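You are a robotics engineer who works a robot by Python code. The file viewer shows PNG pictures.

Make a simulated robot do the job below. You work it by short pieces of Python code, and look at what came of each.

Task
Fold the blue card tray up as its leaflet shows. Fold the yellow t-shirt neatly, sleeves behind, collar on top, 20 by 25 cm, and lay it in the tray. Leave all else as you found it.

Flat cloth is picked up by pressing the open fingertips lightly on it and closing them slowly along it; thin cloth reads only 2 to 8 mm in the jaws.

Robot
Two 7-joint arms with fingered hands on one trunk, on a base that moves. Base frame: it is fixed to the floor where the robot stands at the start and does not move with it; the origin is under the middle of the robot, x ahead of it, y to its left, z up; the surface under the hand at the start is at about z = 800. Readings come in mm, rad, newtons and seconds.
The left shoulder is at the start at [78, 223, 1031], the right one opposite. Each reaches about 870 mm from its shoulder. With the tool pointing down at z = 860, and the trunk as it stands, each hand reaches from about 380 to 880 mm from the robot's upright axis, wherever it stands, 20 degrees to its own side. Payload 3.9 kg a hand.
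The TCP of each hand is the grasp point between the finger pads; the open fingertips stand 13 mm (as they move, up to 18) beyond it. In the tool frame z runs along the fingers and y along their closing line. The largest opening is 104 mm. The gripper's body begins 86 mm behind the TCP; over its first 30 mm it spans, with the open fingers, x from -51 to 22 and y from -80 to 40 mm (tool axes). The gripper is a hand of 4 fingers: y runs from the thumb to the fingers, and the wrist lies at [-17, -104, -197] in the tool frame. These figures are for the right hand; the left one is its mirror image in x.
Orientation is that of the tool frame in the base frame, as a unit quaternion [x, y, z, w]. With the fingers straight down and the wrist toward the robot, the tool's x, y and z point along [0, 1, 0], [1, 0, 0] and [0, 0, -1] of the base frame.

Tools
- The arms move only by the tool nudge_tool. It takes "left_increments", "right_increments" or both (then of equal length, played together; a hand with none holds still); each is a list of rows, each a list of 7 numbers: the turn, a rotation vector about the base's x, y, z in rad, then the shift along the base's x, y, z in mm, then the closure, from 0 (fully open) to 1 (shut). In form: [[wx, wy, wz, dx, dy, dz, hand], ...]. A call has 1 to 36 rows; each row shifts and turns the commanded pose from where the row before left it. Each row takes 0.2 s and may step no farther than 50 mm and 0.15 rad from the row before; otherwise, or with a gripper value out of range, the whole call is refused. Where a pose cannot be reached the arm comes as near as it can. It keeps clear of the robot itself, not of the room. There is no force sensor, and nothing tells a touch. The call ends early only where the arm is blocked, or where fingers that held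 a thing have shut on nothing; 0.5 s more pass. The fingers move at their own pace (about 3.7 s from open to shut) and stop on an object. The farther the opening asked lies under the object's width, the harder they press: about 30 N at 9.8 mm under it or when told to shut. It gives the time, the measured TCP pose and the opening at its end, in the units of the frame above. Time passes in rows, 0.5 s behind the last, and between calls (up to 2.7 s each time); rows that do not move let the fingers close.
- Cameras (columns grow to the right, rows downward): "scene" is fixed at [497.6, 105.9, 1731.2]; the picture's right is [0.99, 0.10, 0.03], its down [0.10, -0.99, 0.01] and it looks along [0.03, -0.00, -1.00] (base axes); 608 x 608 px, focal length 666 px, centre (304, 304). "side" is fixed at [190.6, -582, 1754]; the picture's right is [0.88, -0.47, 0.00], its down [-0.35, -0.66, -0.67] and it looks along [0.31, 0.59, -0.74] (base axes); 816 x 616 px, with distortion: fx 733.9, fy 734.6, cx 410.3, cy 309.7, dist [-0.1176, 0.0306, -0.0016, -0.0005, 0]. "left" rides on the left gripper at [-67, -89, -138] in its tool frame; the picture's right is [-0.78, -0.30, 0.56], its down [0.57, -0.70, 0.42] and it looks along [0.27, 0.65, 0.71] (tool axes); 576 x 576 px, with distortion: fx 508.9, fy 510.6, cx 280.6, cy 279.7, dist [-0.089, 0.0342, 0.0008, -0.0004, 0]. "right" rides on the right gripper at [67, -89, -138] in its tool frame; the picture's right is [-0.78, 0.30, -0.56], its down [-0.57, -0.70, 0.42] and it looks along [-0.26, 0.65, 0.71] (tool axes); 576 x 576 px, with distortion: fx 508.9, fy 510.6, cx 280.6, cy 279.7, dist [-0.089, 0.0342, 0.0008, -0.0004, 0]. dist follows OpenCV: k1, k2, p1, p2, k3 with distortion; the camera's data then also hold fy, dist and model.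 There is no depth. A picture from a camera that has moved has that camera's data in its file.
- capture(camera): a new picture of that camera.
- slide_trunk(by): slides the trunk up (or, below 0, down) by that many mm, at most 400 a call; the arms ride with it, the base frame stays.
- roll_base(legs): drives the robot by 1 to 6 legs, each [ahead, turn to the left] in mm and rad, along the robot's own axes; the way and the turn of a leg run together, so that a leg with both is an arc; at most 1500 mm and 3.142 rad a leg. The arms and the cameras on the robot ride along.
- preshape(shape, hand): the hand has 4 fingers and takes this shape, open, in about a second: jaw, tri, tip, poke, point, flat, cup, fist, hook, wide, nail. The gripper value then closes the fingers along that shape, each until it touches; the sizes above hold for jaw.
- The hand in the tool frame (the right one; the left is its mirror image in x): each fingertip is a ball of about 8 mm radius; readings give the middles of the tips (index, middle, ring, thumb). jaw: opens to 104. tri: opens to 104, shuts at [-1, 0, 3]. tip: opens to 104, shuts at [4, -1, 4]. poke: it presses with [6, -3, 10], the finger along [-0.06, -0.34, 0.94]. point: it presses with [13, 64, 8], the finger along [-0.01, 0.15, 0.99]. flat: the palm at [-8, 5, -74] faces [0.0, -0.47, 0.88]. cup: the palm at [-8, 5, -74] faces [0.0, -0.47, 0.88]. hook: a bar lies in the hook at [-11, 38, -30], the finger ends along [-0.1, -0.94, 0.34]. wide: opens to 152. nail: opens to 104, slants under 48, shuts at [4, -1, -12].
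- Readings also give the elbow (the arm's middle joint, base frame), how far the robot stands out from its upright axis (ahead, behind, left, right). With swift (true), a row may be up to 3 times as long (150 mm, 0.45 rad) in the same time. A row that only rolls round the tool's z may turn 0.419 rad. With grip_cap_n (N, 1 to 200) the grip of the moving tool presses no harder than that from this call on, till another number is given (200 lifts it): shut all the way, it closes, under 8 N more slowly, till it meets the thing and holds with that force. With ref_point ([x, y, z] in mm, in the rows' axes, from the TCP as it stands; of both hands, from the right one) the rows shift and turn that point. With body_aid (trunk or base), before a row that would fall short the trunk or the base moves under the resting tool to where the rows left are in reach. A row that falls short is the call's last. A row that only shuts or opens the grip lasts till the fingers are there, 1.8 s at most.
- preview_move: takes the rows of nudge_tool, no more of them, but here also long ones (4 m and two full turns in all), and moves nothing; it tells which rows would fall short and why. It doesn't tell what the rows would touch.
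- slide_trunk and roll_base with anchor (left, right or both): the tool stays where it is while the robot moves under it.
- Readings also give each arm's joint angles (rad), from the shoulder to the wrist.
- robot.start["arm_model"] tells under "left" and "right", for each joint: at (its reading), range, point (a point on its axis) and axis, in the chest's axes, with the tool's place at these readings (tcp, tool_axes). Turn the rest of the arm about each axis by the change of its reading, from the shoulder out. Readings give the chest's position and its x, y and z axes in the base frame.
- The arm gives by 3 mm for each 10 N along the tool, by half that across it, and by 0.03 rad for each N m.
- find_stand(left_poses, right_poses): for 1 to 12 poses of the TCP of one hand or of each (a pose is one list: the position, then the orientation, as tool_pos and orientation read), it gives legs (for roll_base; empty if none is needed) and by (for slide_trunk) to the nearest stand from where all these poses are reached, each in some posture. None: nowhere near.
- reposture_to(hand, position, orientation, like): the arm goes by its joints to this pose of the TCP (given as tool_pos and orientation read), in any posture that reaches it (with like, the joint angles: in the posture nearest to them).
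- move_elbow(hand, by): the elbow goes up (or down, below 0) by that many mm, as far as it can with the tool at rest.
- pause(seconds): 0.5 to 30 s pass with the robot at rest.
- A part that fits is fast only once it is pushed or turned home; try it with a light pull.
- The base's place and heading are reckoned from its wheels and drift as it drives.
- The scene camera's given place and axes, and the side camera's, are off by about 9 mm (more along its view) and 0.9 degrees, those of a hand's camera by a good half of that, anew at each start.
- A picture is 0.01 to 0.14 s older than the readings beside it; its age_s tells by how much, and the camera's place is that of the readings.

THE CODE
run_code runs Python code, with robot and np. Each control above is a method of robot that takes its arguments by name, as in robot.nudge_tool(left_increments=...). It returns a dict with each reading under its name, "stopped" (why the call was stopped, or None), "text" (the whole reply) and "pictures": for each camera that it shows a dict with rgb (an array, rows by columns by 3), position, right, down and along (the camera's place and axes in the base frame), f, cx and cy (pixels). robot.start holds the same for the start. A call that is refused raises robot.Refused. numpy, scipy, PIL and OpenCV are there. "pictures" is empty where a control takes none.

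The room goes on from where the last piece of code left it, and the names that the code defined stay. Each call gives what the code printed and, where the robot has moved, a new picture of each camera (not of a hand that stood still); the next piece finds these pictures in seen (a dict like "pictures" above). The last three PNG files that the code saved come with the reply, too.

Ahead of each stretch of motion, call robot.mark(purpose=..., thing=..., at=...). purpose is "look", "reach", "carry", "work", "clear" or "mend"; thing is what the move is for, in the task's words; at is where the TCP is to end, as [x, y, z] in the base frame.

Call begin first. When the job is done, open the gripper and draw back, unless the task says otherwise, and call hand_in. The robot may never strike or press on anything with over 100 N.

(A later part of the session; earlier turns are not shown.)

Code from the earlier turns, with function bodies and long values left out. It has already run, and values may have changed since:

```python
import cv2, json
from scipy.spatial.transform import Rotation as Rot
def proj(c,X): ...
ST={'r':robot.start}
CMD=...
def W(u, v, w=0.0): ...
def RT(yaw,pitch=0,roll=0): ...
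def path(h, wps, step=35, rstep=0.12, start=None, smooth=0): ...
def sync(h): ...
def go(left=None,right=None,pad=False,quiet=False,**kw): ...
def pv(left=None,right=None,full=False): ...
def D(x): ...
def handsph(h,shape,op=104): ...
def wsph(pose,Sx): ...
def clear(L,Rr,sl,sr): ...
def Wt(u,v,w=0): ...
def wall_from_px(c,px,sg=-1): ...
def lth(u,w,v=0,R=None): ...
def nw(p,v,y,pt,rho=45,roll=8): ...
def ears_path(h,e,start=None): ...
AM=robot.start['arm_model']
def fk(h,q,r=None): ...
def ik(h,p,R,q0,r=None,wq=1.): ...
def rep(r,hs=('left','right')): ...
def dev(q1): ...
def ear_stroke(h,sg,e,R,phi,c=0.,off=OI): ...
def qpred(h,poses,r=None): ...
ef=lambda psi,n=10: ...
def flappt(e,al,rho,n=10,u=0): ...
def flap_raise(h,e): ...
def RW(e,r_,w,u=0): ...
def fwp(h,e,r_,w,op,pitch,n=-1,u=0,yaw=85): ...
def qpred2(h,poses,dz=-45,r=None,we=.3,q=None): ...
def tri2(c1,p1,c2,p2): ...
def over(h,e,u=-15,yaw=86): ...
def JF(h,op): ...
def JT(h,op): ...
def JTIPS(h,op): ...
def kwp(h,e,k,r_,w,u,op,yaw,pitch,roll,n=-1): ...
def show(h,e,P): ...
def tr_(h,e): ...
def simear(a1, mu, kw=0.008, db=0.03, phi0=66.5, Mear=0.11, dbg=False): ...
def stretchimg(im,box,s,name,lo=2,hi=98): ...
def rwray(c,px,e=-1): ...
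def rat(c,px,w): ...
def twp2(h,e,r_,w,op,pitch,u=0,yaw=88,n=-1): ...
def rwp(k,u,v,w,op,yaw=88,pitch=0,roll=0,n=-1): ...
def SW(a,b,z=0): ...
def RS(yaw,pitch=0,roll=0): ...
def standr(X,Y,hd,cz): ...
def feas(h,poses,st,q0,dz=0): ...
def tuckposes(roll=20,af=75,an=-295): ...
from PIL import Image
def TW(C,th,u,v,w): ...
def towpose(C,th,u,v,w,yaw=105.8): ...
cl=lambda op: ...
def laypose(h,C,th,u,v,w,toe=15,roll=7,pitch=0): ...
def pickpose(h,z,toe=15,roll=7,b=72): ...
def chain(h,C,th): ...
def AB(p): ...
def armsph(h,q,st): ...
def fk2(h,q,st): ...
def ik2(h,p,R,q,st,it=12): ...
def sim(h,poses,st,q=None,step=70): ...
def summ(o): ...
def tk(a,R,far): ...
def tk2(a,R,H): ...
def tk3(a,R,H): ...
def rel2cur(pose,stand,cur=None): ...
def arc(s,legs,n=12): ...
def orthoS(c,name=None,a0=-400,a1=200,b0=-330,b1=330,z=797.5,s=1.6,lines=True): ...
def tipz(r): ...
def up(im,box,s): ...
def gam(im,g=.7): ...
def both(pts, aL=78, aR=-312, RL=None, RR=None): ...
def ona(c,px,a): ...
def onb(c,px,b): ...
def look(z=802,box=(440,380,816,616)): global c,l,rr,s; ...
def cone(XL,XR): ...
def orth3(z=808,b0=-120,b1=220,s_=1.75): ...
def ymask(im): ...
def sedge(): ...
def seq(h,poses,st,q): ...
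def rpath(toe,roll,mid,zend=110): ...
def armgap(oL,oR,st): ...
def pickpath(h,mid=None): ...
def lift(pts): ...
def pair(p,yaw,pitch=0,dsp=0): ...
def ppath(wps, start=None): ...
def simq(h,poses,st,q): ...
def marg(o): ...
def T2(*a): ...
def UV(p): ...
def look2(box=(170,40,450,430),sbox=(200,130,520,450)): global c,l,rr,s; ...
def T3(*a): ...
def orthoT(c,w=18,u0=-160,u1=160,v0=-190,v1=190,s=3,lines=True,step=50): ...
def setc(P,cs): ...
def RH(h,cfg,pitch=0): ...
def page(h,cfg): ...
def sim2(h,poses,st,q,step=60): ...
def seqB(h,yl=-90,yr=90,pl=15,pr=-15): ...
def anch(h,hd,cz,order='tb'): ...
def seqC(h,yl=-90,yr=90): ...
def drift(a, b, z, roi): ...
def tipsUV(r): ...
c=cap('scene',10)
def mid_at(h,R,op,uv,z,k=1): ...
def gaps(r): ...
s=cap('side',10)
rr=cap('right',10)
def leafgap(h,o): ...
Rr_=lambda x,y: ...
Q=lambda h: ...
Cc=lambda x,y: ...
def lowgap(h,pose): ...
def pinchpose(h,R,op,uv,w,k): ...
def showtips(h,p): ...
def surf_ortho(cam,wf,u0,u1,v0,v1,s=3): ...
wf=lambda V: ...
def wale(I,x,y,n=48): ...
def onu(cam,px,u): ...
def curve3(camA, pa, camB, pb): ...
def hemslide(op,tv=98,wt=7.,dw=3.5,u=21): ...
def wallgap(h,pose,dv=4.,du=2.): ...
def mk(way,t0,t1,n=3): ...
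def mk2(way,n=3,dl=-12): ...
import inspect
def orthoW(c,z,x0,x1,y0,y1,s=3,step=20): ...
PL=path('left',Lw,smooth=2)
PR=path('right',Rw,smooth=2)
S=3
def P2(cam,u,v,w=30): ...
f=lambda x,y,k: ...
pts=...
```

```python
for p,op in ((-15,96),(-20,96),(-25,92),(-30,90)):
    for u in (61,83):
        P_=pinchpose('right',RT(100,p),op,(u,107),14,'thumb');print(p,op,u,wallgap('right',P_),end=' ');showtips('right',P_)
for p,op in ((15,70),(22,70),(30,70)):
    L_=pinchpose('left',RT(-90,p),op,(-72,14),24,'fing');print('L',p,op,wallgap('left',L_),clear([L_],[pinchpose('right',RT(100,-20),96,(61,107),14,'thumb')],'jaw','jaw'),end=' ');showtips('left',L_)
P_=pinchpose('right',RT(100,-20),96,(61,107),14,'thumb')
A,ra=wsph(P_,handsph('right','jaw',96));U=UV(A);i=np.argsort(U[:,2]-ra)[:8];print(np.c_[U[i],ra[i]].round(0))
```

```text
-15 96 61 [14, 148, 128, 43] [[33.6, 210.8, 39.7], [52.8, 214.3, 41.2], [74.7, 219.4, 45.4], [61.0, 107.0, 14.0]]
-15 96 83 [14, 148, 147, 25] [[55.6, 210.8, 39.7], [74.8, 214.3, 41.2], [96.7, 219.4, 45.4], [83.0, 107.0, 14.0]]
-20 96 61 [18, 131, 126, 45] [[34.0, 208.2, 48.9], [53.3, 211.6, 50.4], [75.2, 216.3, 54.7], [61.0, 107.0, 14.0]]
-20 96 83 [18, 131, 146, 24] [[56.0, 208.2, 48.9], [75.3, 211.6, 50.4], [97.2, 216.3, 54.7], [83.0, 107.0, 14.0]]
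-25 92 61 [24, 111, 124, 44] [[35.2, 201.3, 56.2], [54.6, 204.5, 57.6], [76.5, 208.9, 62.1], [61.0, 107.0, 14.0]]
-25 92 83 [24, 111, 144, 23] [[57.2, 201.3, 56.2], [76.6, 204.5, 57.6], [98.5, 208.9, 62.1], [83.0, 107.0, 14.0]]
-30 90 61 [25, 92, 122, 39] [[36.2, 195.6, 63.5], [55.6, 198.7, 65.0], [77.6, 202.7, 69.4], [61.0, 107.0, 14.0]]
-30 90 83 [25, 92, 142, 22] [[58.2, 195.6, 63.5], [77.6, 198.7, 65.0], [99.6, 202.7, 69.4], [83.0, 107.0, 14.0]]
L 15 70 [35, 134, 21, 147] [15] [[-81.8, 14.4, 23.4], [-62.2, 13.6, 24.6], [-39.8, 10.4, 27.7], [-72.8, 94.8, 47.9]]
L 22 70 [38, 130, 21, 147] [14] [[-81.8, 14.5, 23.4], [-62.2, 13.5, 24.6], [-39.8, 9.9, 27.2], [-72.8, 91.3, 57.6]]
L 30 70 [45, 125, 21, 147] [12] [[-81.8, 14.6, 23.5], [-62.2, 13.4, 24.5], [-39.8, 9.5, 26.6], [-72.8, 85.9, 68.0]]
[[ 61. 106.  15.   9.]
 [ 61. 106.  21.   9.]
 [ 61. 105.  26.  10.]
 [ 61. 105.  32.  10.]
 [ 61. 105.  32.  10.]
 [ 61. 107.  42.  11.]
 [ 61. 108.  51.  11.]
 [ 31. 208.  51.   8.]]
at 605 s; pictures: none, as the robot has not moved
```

```python
RS=RT(108,-20);LS=RT(-90,20)
Rp=lambda u,v,w:pinchpose('right',RS,92,(u,v),w,'thumb')
Lp=lambda u,v,w:pinchpose('left',LS,70,(u,v),w,'fing')
Rw=[(*Rp(58,20,135),-8),(*Rp(61.5,104,80),-3),(*Rp(61.5,107.5,36),-2),(*Rp(61.5,107.5,17.5),-3)]
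Lw=[(*Lp(-150,50,150),-7),(*Lp(-76,25,105),-3),(*Lp(-72,24,55),-2),(*Lp(-72,24,25),-4)]
PL=path('left',Lw,smooth=1);PR=path('right',Rw,smooth=1)
oL=simq('left',PL,ST['r'],Q('left'));oR=simq('right',PR,ST['r'],Q('right'))
print(len(PL),len(PR));print(oL[1::5].round(2));print(oR[1::5].round(2))
ag=armgap(oL,oR,ST['r']);lg=leafgap('right',oR);print(ag,lg)
gl=[min(wallgap('left',p)) for p in PL];gr=[min(wallgap('right',p)) for p in PR];print(gl,gr)
_=pv(left=PL,right=PR)
if min(ag)>=18 and min(lg)>30 and min(gl+gr)>=10:
    robot.mark(purpose='reach',thing='yellow t-shirt',at=PR[-1][0].round(0).tolist())
    r=go(left=PL,right=PR);tipsUV(r)
    look2((170,130,450,450),(260,180,560,460))
    Image.fromarray(gam(orthoT(c,20,-150,150,-180,160,s=3.2,step=20))).save('c.png')
```

```text
16 16
[[ 1.61  1.77 -1.58  2.34  2.2  -1.19 -1.2   0.  ]
 [ 1.63  1.5  -1.59  2.22  2.03 -1.16 -1.02  0.  ]
 [ 1.51  1.15 -1.66  1.93  1.9  -1.02 -1.01  0.  ]]
[[ 0.9   1.32 -0.81  2.06  2.03 -0.9  -0.66  0.  ]
 [ 1.15  0.65 -0.99  1.5   1.86 -0.87 -0.69  0.  ]
 [ 1.34 -0.11 -0.57  0.36  1.64 -1.   -1.23  1.92]]
[297, 256, 216, 180, 149, 127, 110, 96, 79, 55, 39, 33, 27, 24, 24, 23] [221, 219, 217, 213, 205, 196, 189, 179, 172, 163, 154, 146, 141, 139, 137, 136]
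[119, 110, 102, 95, 89, 84, 78, 66, 51, 39, 27, 22, 22, 22, 21, 21] [132, 127, 107, 92, 91, 102, 94, 84, 72, 60, 38, 26, 23, 21, 20, 19]
right hand would fall short: row 13, 14, 16 (row 13: the arm is stretched; short by 18.0 mm and 0.0 rad; the last pose is in reach with the trunk moved by -50.0 mm; with body_aid the robot looks for a place from which the rows are in reach)
left fingertips at the last pose, as now bent (base frame): [[437.0, 128.0, 821.0], [460.0, 130.0, 820.0], [483.0, 132.0, 823.0], [436.0, 228.0, 858.0]]
right fingertips at the last pose, as now bent (base frame): [[518.0, 323.0, 847.0], [539.0, 334.0, 848.0], [560.0, 342.0, 850.0], [573.0, 239.0, 812.0]]
left [443.5, 176.4, 864.7] err [-1.6 -2.2 23.4] [0.001 0.001 0.002] open 69.5 q [1.52, 1.14, -1.7, 1.93, 1.9, -0.99, -1.0] elbow [148.9, 298.9, 1233.0]
right [549.3, 280.3, 872.7] err [-2.  -4.9 37.3] [0.003 0.003 0.004] open 91.4 q [1.35, -0.11, -0.57, 0.35, 1.65, -1.01, -1.25] elbow [428.0, -131.0, 1114.9]
t 608.0 stopped None chest [73.6, -204.7, 1170.3] ['right hand out of reach, approached as far as the arm can: row 13 (row 13: the arm is stretched; short by 18.0 mm and 0.0 rad)']
left tips u,v,z [[-84.9, 21.2, 845.7], [-62.9, 20.9, 846.1], [-41.1, 21.0, 849.5], [-73.7, 102.7, 877.3]]
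right tips u,v,z [[16.4, 194.8, 887.7], [37.2, 201.6, 887.4], [59.5, 209.0, 889.6], [59.7, 101.4, 851.5]]
at 608 s; pictures: scene, right, left, side, a.png, b.png, c.png
```

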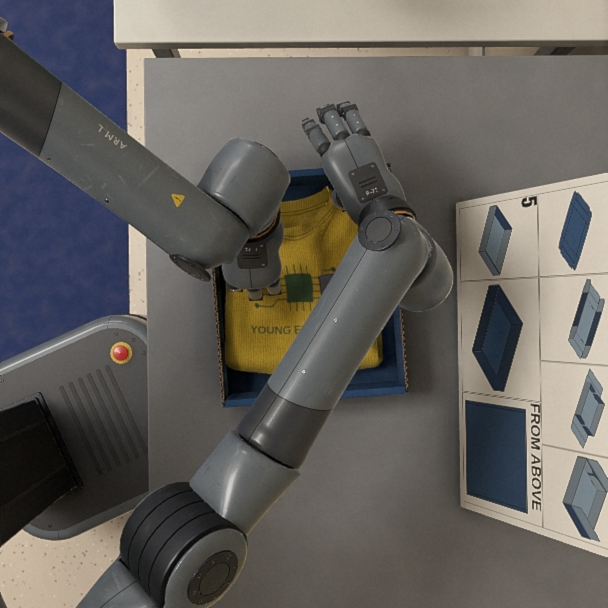

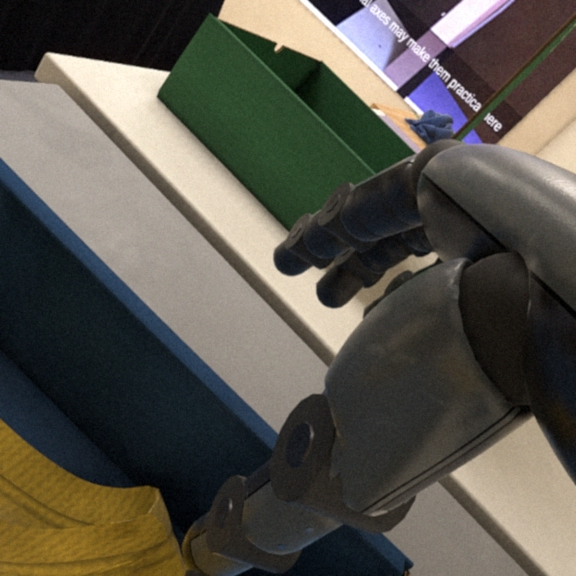

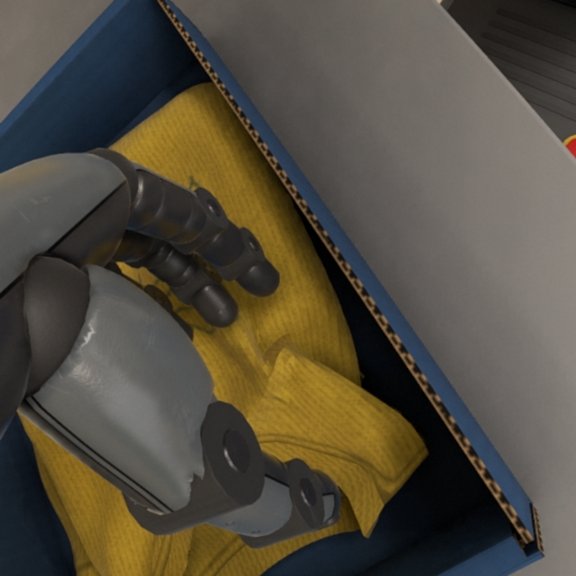

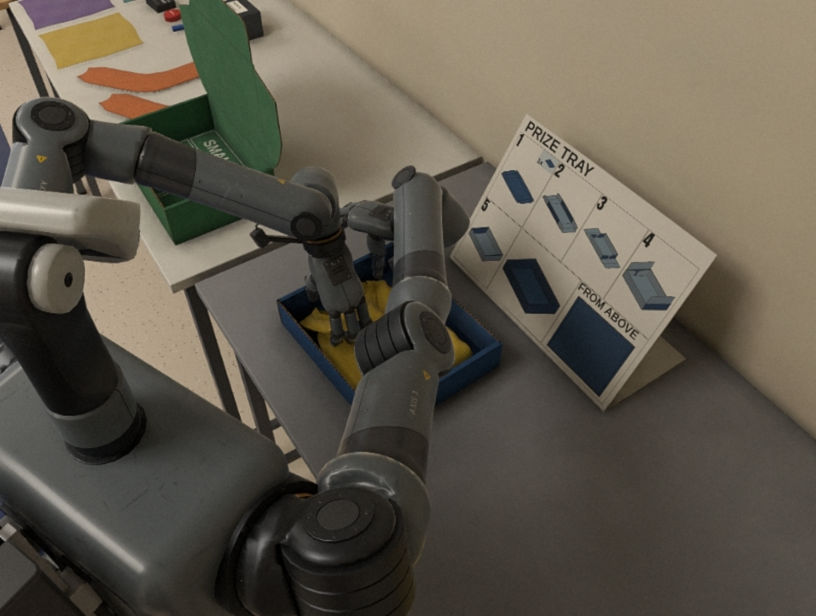

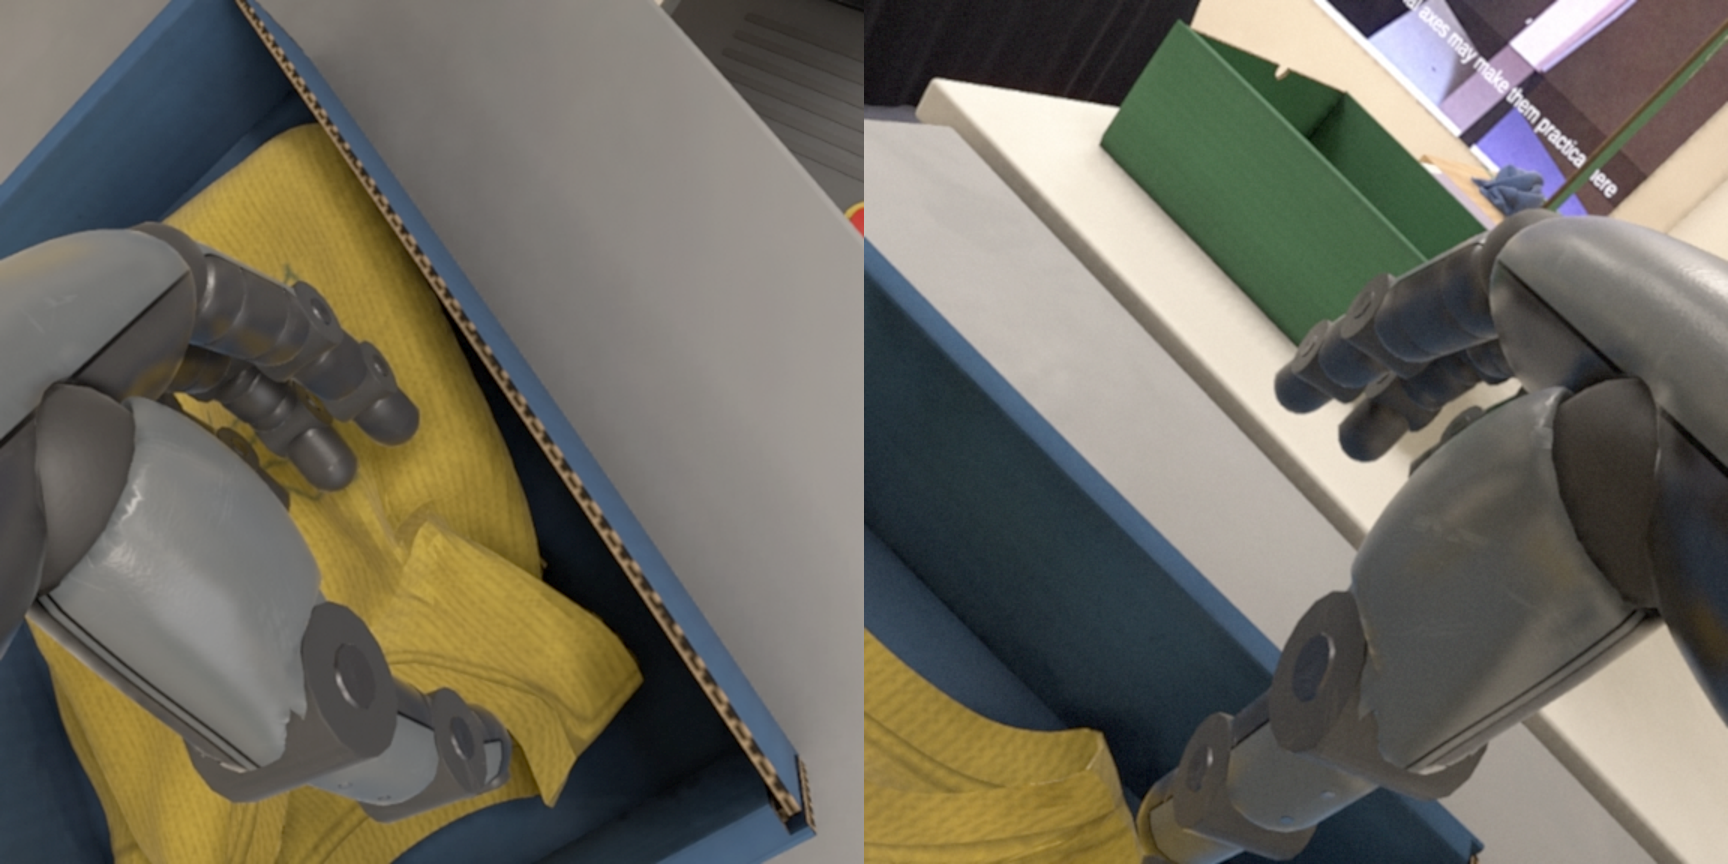

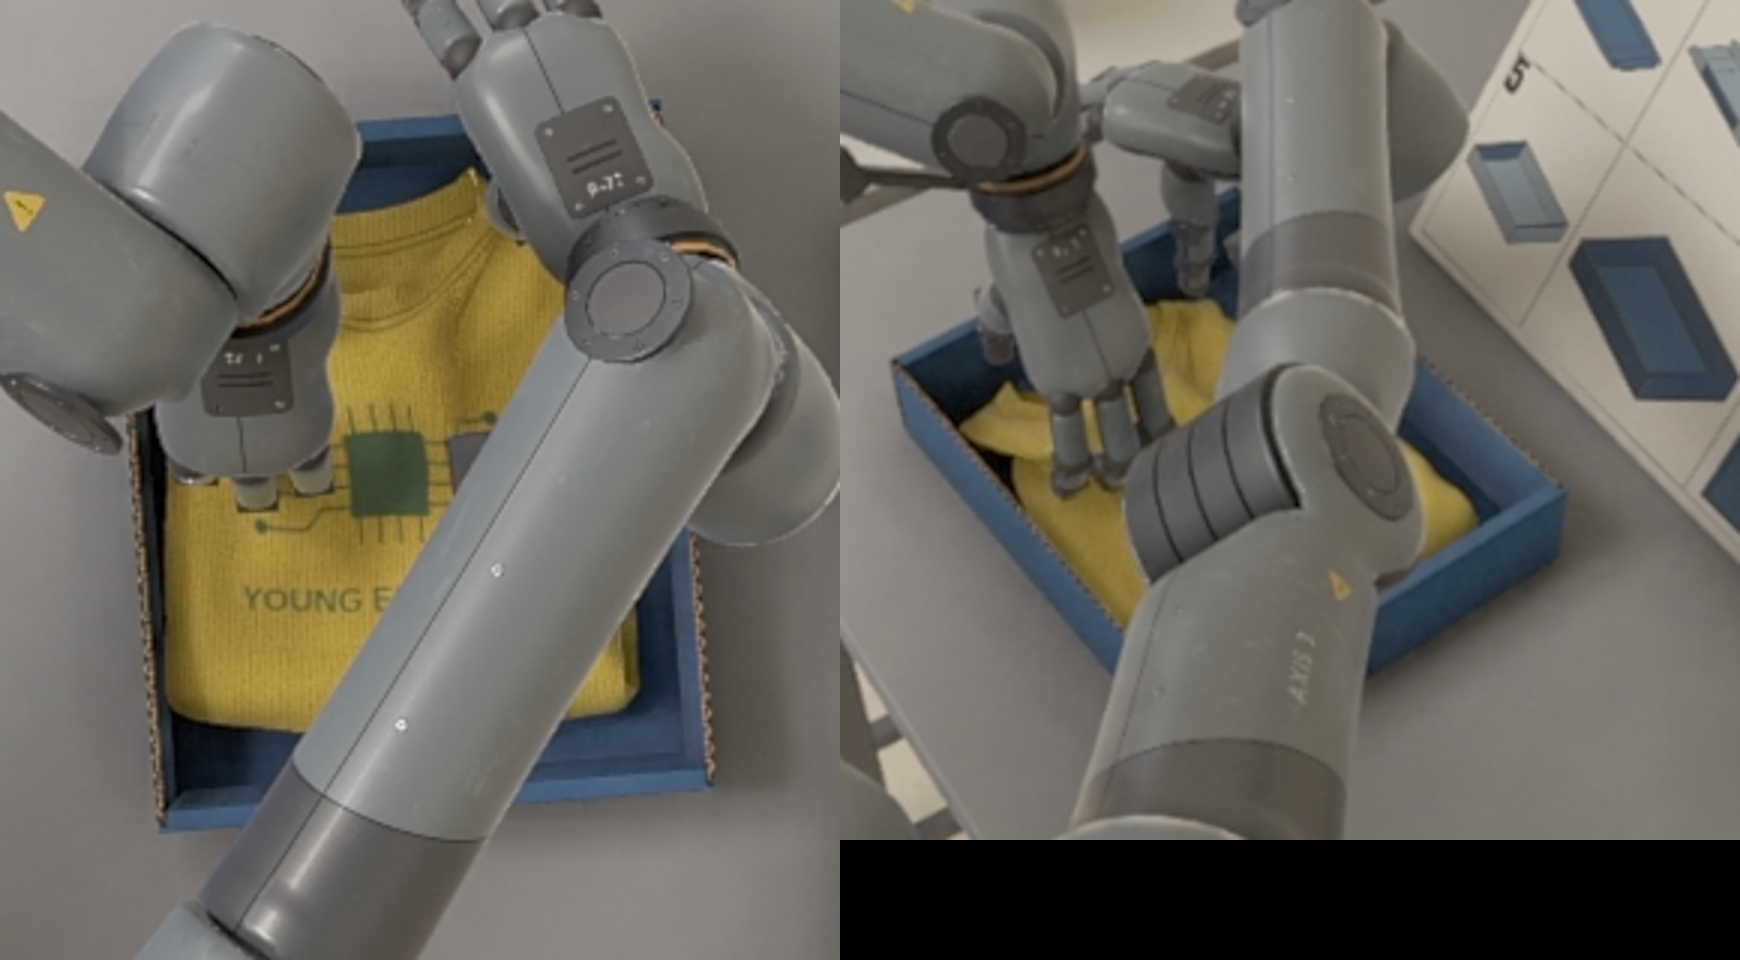

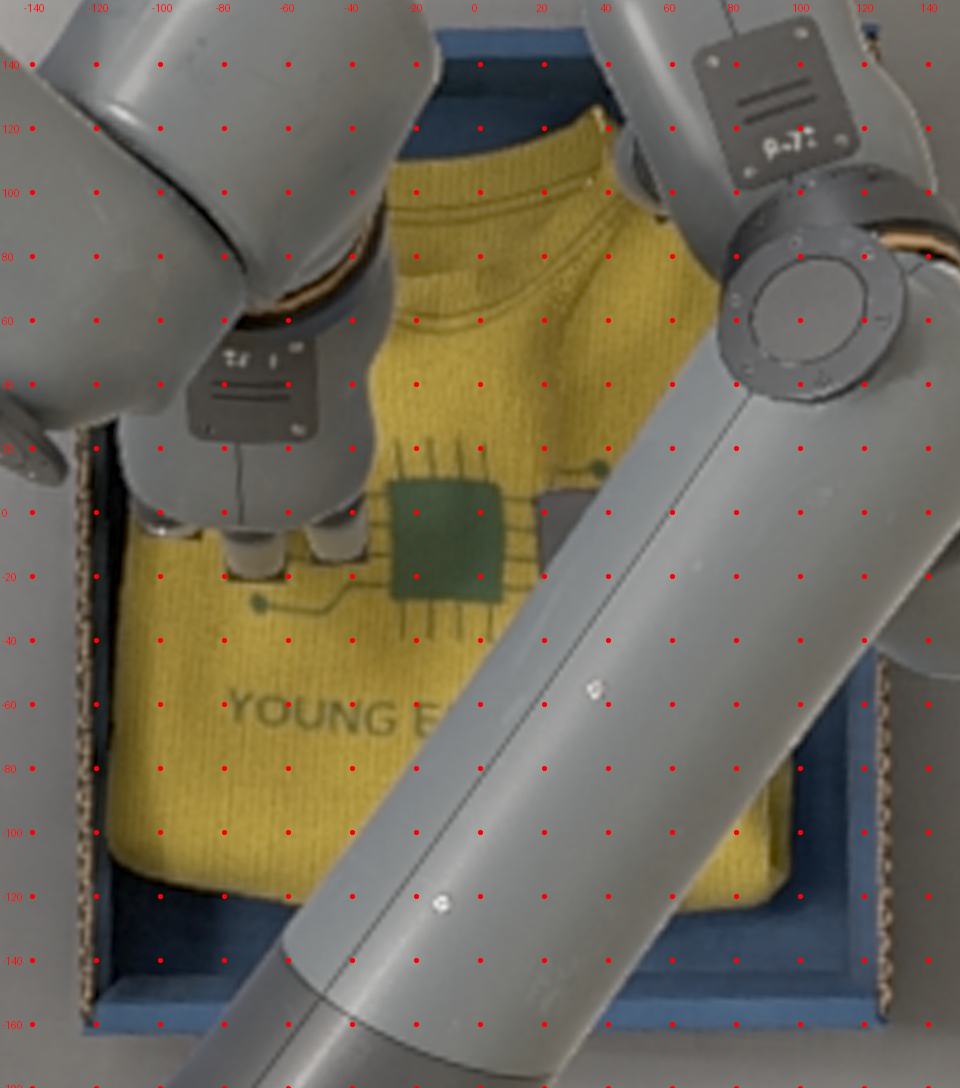

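```python
ST['r']=r;sync('left');sync('right')
print(UV(CMD['left'][0]).round(1),CMD['left'][2],UV(CMD['right'][0]).round(1),CMD['right'][2])
for yw,p in ((104,-32),(104,-36),(106,-40),(102,-36)):
    RS=RT(yw,p);Rp=lambda u,v,w:pinchpose('right',RS,92,(u,v),w,'thumb')
    PR=path('right',[(*Rp(61.5,107,40),-3),(*Rp(61.5,107.5,17.5),-3),(*Rp(83,109,17),-3)])
    PL=path('left',[(*Lp(-72,24,25),-9)])
    oL=simq('left',PL,ST['r'],Q('left'));oR=simq('right',PR,ST['r'],Q('right'))
    print(yw,p,oR[[5,8]].round(2).tolist(),armgap(oL,oR,ST['r']),[min(wallgap('right',x)) for x in PR])
```

```text
[-74.6  60.2  67.3] 0.32692307692307687 [ 43.8 149.4  75.3] 0.11538461538461542
104 -32 [[1.21, -0.12, -0.32, 0.36, 1.63, -0.96, -1.46, 0.85], [1.21, -0.11, -0.28, 0.36, 1.58, -0.94, -1.46, 12.41]] [36, 36, 37, 37, 37, 36, 39, 41, 44] [27, 26, 25, 24, 24, 24, 24, 23, 21]
104 -36 [[1.18, -0.11, -0.25, 0.36, 1.65, -0.98, -1.53, 0.63], [1.19, -0.11, -0.18, 0.36, 1.58, -0.97, -1.53, 12.19]] [37, 39, 42, 42, 42, 41, 44, 47, 49] [28, 26, 25, 24, 24, 24, 24, 23, 20]
106 -40 [[1.16, -0.12, -0.09, 0.36, 1.58, -1.05, -1.6, 4.61], [1.17, -0.11, -0.09, 0.36, 1.57, -1.02, -1.6, 16.12]] [40, 45, 52, 51, 49, 47, 50, 53, 56] [28, 26, 25, 24, 24, 21, 21, 22, 18]
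102 -36 [[1.31, -0.02, -1.04, 0.27, 2.57, -0.87, -1.64, 0.09], [1.18, -0.11, -0.18, 0.36, 1.58, -0.94, -1.52, 8.8]] [36, 36, 39, 38, 38, 37, 42, 45, 48] [28, 26, 25, 24, 24, 24, 24, 23, 21]
at 608 s; pictures: none, as the robot has not moved
```

```python
import copy
print([k for k in r if 'chest' in k]);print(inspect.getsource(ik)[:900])
def stz(dz):
    st=dict(r)
    for k in st:
        if 'chest' in k and 'pos' in k: st[k]=(np.array(st[k])+[0,0,dz]).tolist()
    return st
for dz,yw,p in ((0,92,-40),(0,96,-42),(-70,102,-33),(-90,102,-33),(-90,104,-28)):
    RS=RT(yw,p);Rp=lambda u,v,w:pinchpose('right',RS,92,(u,v),w,'thumb')
    PR=path('right',[(*Rp(61.5,107,40),-3),(*Rp(61.5,107.5,17.5),-3),(*Rp(83,109,17),-3)])
    PL=path('left',[(*Lp(-72,24,25),-9)]);st=stz(dz)
    oL=simq('left',PL,st,Q('left'));oR=simq('right',PR,st,Q('right'))
    print(dz,yw,p,oR[[5,8]].round(2).tolist(),oL[8].round(2).tolist(),armgap(oL,oR,st),min(min(wallgap('right',x)) for x in PR))
```

```text
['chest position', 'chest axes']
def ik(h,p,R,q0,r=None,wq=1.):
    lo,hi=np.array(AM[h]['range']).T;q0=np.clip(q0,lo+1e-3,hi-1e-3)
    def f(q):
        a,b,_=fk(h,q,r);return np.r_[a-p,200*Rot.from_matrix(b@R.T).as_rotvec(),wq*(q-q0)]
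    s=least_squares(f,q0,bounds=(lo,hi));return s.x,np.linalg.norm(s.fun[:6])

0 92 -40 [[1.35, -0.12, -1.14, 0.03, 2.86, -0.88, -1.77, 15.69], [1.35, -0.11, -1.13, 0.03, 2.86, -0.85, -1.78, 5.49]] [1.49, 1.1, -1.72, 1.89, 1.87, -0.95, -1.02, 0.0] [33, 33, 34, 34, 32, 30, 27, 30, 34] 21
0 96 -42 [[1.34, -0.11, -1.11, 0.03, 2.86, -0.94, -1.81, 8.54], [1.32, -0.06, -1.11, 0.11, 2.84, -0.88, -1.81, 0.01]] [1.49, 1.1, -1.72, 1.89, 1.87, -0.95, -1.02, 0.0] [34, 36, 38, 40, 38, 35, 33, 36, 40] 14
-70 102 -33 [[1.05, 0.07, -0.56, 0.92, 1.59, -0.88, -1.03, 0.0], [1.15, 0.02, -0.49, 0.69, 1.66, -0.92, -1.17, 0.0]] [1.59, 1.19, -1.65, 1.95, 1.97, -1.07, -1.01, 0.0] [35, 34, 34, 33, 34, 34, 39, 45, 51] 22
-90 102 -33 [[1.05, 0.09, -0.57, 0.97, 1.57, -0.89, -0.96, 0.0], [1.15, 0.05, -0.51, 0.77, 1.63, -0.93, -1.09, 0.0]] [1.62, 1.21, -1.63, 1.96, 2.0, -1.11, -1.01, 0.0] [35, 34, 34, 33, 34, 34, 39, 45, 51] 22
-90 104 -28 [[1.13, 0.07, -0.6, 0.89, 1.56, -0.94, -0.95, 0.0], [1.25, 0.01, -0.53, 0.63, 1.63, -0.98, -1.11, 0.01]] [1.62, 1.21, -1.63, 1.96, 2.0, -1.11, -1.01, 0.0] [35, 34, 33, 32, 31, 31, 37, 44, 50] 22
at 608 s; pictures: none, as the robot has not moved
```

```python
robot.mark(purpose='reach',thing='yellow t-shirt',at=[551,283,838])
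r=robot.slide_trunk(by=-75,anchor='both');ST['r']=r;print(r['stopped'],r['chest position']);sync('left');sync('right')
RS=RT(104,-27);Rp=lambda u,v,w:pinchpose('right',RS,92,(u,v),w,'thumb')
PR=path('right',[(*Rp(61.5,107,36),-2),(*Rp(61.5,107.5,17.5),-3)]);PL=path('left',[(*Lp(-72,24,25),-5)])
oR=simq('right',PR+[Rp(83,109,17)],ST['r'],Q('right'));print(oR[-2:].round(2))
t=pv(left=PL,right=PR)
if 'every row is in reach' in t['text'] and oR[-1,7]<1:
    r=go(left=PL,right=PR);tipsUV(r)
    look2((170,130,450,450),(260,180,560,460))
    Image.fromarray(gam(orthoT(c,20,-150,150,-180,160,s=3.2,step=20))).save('c.png')
```

```text
None [72.9, -204.7, 1135.2]
[[ 1.48 -0.12 -1.47  0.09  2.85 -0.94 -1.5   0.01]
 [ 1.29 -0.09 -0.44  0.36  1.64 -0.95 -1.32  6.09]]
right hand would fall short: row 2 (row 2: joint 4 at its end (1 is at the shoulder); short by 7.0 mm and 0.07 rad; another posture of the arm reaches the last pose; with body_aid the robot looks for a place from which the rows are in reach)
left fingertips at the last pose, as now bent (base frame): [[440.0, 139.0, 822.0], [461.0, 142.0, 822.0], [483.0, 143.0, 825.0], [440.0, 221.0, 853.0]]
right fingertips at the last pose, as now bent (base frame): [[526.0, 326.0, 861.0], [548.0, 335.0, 861.0], [570.0, 342.0, 864.0], [573.0, 240.0, 813.0]]
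at 609 s; pictures: scene, side
```

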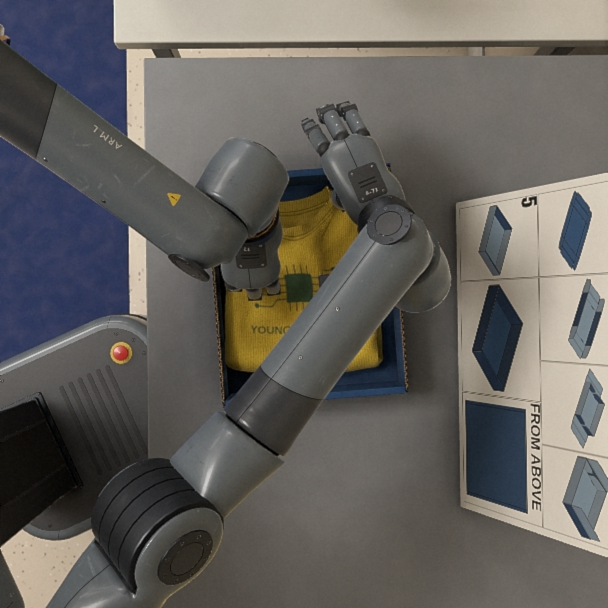

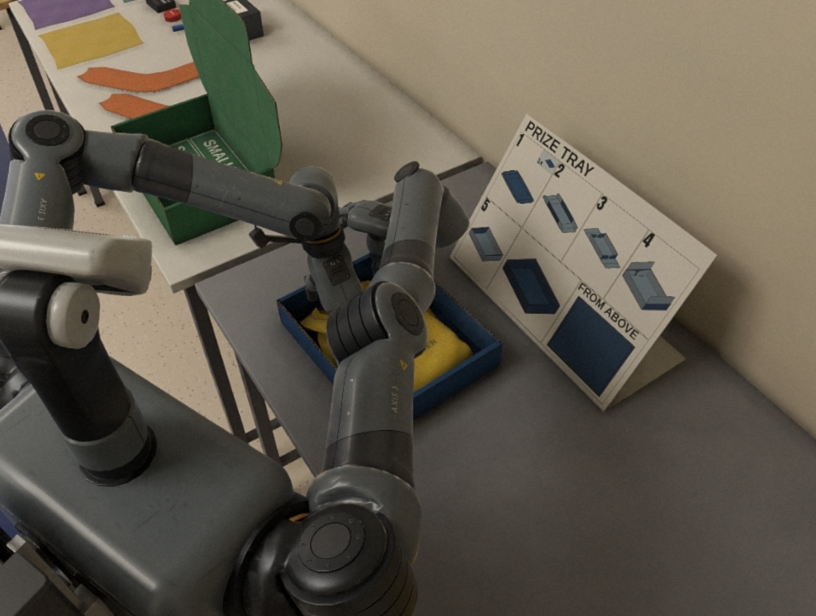

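```python
print(r['text']);tipsUV(r)
print([AM['right']['range']])
```

```text
clock: 609.2
left_tool_pos: [442.7, 176.4, 865.2]
left_orientation: [0.983, 0.065, -0.012, -0.173]
left_opening: 69.5
left_shape: jaw
left_fingertips: [[-10.3, 43.1, 4.5], [11.7, 43.3, 4.0], [33.5, 42.1, 0.8], [1.0, -44.3, 2.8]]
left_joint angles: [1.597, 1.176, -1.689, 1.957, 1.965, -1.037, -1.002]
left_elbow: [141.0, 297.9, 1217.1]
right_tool_pos: [549.5, 280.6, 873.8]
right_orientation: [-0.219, 0.96, 0.171, -0.039]
right_opening: 91.4
right_shape: jaw
right_fingertips: [[11.8, 53.6, 3.8], [-10.1, 53.5, 4.0], [-33.6, 54.3, 1.9], [-0.1, -54.8, 2.4]]
right_joint angles: [1.56, -0.178, -0.464, 0.038, 1.702, -1.065, -1.37]
right_elbow: [407.0, -106.0, 1135.0]
right hand out of reach, approached as far as the arm can: row 1
trunk travel left (down, up): [-590.0, 350.0]
robot x, y, heading: [72.6, -206.1, 0.497]
stands out: [700.0, 240.0, 490.0, 300.0]
chest position: [72.9, -204.7, 1135.2]
chest axes: [[0.88, 0.475, -0.0001], [-0.475, 0.88, -0.0002], [0.0, 0.0002, 1.0]]
left tips u,v,z [[-85.7, 21.3, 846.3], [-63.7, 21.0, 846.6], [-41.9, 21.0, 850.0], [-74.5, 102.9, 877.7]]
right tips u,v,z [[16.6, 195.0, 888.7], [37.4, 201.9, 888.5], [59.7, 209.3, 890.8], [59.9, 101.7, 852.6]]
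[[[-1.15192, 2.96706], [-0.40143, 2.56563], [-2.56563, 2.56563], [0.03491, 2.51327], [-2.86234, 2.86234], [-2.00713, 2.00713], [-3.00197, 3.00197]]]
at 609 s; pictures: none, as the robot has not moved
```

```python
RS=RT(102,-30);Rp=lambda u,v,w:pinchpose('right',RS,92,(u,v),w,'thumb')
tg=Rp(61.5,106,88);q1,e=ik('right',tg[0],tg[1],np.array([1.2,.15,-.7,.85,1.7,-.9,-1.05]),ST['r']);print(q1.round(2),e)
q0=Q('right');qs=[q0+(q1-q0)*t for t in np.linspace(0,1,9)]
for q in qs:
    p,R,_=fk('right',q,ST['r']);P_=[p,R,cl(92)];print(UV(p+JTIPS('right',92)[3]@R.T).round(0),min(wallgap('right',P_)),end=' | ')
print(armgap([Q('left')]*9,qs,ST['r']),leafgap('right',qs))
r0_=r;st=stz(-50)
print(simq('right',[Rp(61.5,106,38),Rp(61.5,107.5,17.5),Rp(72,108,17),Rp(83,109,17),Rp(85,107,60)],st,q1).round(2))
```

```text
[ 1.14  0.17 -0.72  0.99  1.68 -0.84 -0.88] 0.004972726552304534
[ 59. 102.  56.] 29 | [ 73. 108.  65.] 23 | [ 83. 112.  74.] 22 | [ 90. 114.  80.] 24 | [ 93. 115.  85.] 26 | [ 91. 114.  89.] 29 | [ 86. 113.  90.] 31 | [ 76. 110.  90.] 33 | [ 62. 106.  88.] 35 | [38, 46, 53, 58, 60, 60, 56, 51, 44] [144, 139, 135, 134, 134, 135, 138, 143, 151]
[[ 1.14  0.17 -0.72  0.99  1.68 -0.84 -0.88  0.  ]
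 [ 1.13  0.14 -0.72  0.94  1.69 -0.83 -0.94  0.  ]
 [ 1.16  0.11 -0.69  0.84  1.72 -0.86 -1.    0.  ]
 [ 1.21  0.07 -0.65  0.71  1.75 -0.89 -1.08  0.01]
 [ 1.23  0.13 -0.66  0.83  1.72 -0.9  -0.96  0.  ]]
at 609 s; pictures: none, as the robot has not moved
```

```python
robot.mark(purpose='mend',thing='yellow t-shirt',at=tg[0].round(0).tolist())
r=robot.reposture_to(hand='right',position=tg[0].tolist(),orientation=Rot.from_matrix(tg[1]).as_quat().tolist(),like=q1.tolist());ST['r']=r
print(r['stopped'],r['chest position'],np.round(Q('right'),2));tipsUV(r)
if Q('right')[3]>.6 and not r['stopped']:
    robot.mark(purpose='reach',thing='yellow t-shirt',at=Rp(61.5,107.5,17.5)[0].round(0).tolist())
    r=robot.slide_trunk(by=-45,anchor='left');ST['r']=r;print(r['stopped'],r['chest position']);tipsUV(r)
sync('left');sync('right')
PR=path('right',[(*Rp(61.5,107.5,17.5),-4)]);PL=path('left',[(*Lp(-72,24,25),-4)])
t=pv(left=PL,right=PR+path('right',[(*Rp(83,109,17),-4)],start=PR[-1]))
```

```text
None [73.0, -204.8, 1137.7] [ 1.11  0.15 -0.68  1.    1.62 -0.86 -0.87]
left tips u,v,z [[-85.5, 21.4, 846.0], [-63.5, 21.1, 846.3], [-41.7, 21.2, 849.7], [-74.3, 103.0, 877.4]]
right tips u,v,z [[29.8, 194.0, 937.7], [51.3, 198.5, 937.5], [74.3, 203.0, 939.7], [60.9, 104.0, 884.5]]
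None [72.8, -204.9, 1092.1]
left tips u,v,z [[-85.2, 21.1, 846.5], [-63.2, 20.8, 846.8], [-41.4, 21.0, 850.2], [-74.2, 102.7, 877.9]]
right tips u,v,z [[30.5, 194.3, 893.4], [51.9, 198.9, 893.2], [75.0, 203.4, 895.4], [61.7, 104.4, 840.2]]
every row is in reach
left fingertips at the last pose, as now bent (base frame): [[439.0, 139.0, 822.0], [460.0, 142.0, 822.0], [482.0, 144.0, 825.0], [439.0, 221.0, 853.0]]
right fingertips at the last pose, as now bent (base frame): [[551.0, 330.0, 866.0], [573.0, 337.0, 866.0], [595.0, 344.0, 868.0], [594.0, 244.0, 812.0]]
at 613 s; pictures: scene, right, side
```

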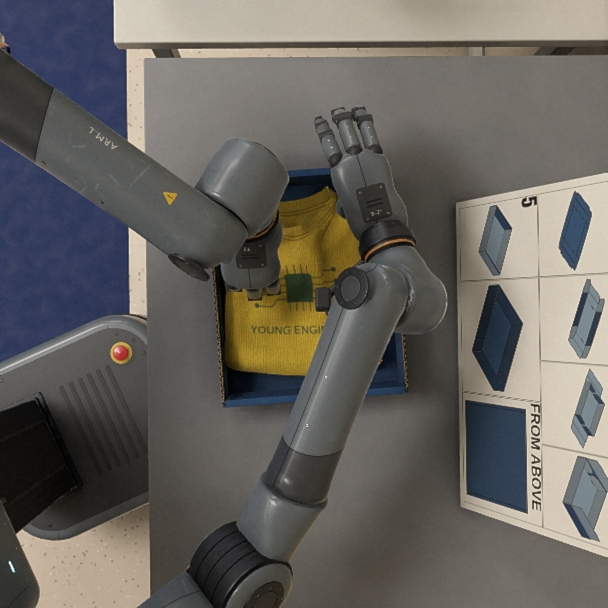

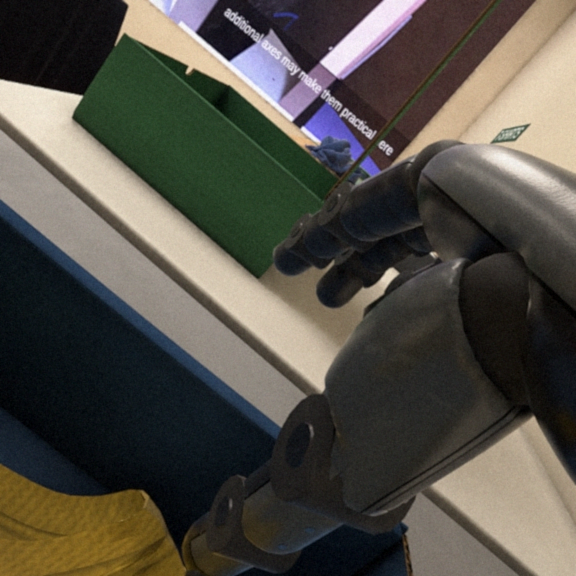

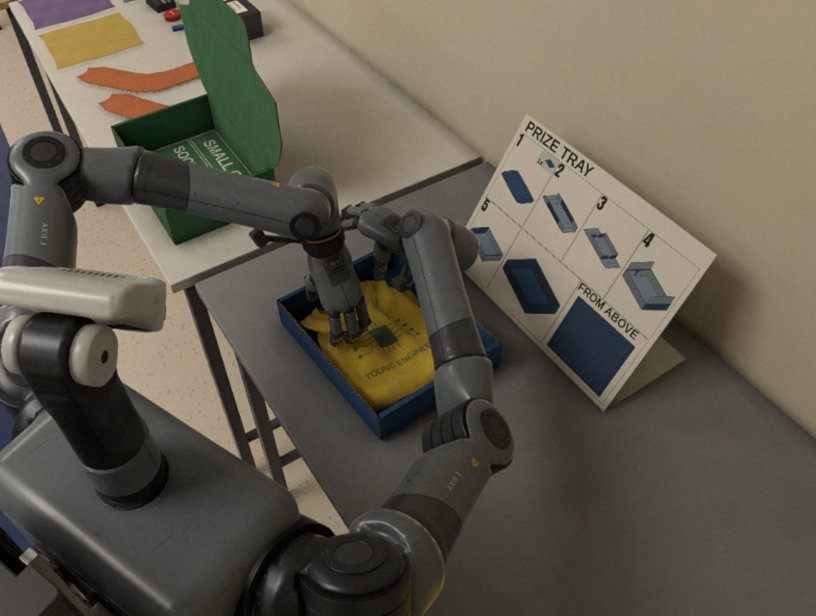

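```python
PR=path('right',[(*Rp(61.5,105.5,16.5),-4)]);PL=path('left',[(*Lp(-73,23,26),-4)])
r=go(left=PL,right=PR);tipsUV(r);gaps(r)
look2((170,130,450,450),(260,180,560,460))
Image.fromarray(gam(orthoT(c,20,-150,150,-180,160,s=3.2,step=20))).save('c.png')
```

```text
left [444.4, 178.1, 842.5] err [0.2 0.7 0.2] [ 0.006 -0.    -0.   ] open 69.5 q [1.62, 1.19, -1.66, 1.96, 1.99, -1.08, -1.0] elbow [137.0, 298.0, 1179.9]
right [557.6, 281.0, 844.5] err [-0.1 -0.1  1.9] [-0.     0.001 -0.   ] open 91.4 q [1.1, 0.12, -0.68, 0.94, 1.65, -0.84, -0.95] elbow [468.2, -201.0, 980.9]
t 614.0 stopped None chest [72.4, -205.3, 1092.3] []
left tips u,v,z [[-83.8, 22.9, 823.3], [-61.8, 22.5, 823.7], [-40.0, 22.5, 827.2], [-72.5, 104.3, 855.3]]
right tips u,v,z [[30.5, 193.9, 868.0], [51.9, 198.4, 867.8], [75.0, 203.0, 870.0], [61.6, 105.3, 814.7]]
left gaps [72.1 72.3] 69.5
right gaps [92.  91.7] 91.4
at 614 s; pictures: scene, right, left, side, a.png, b.png, c.png
```

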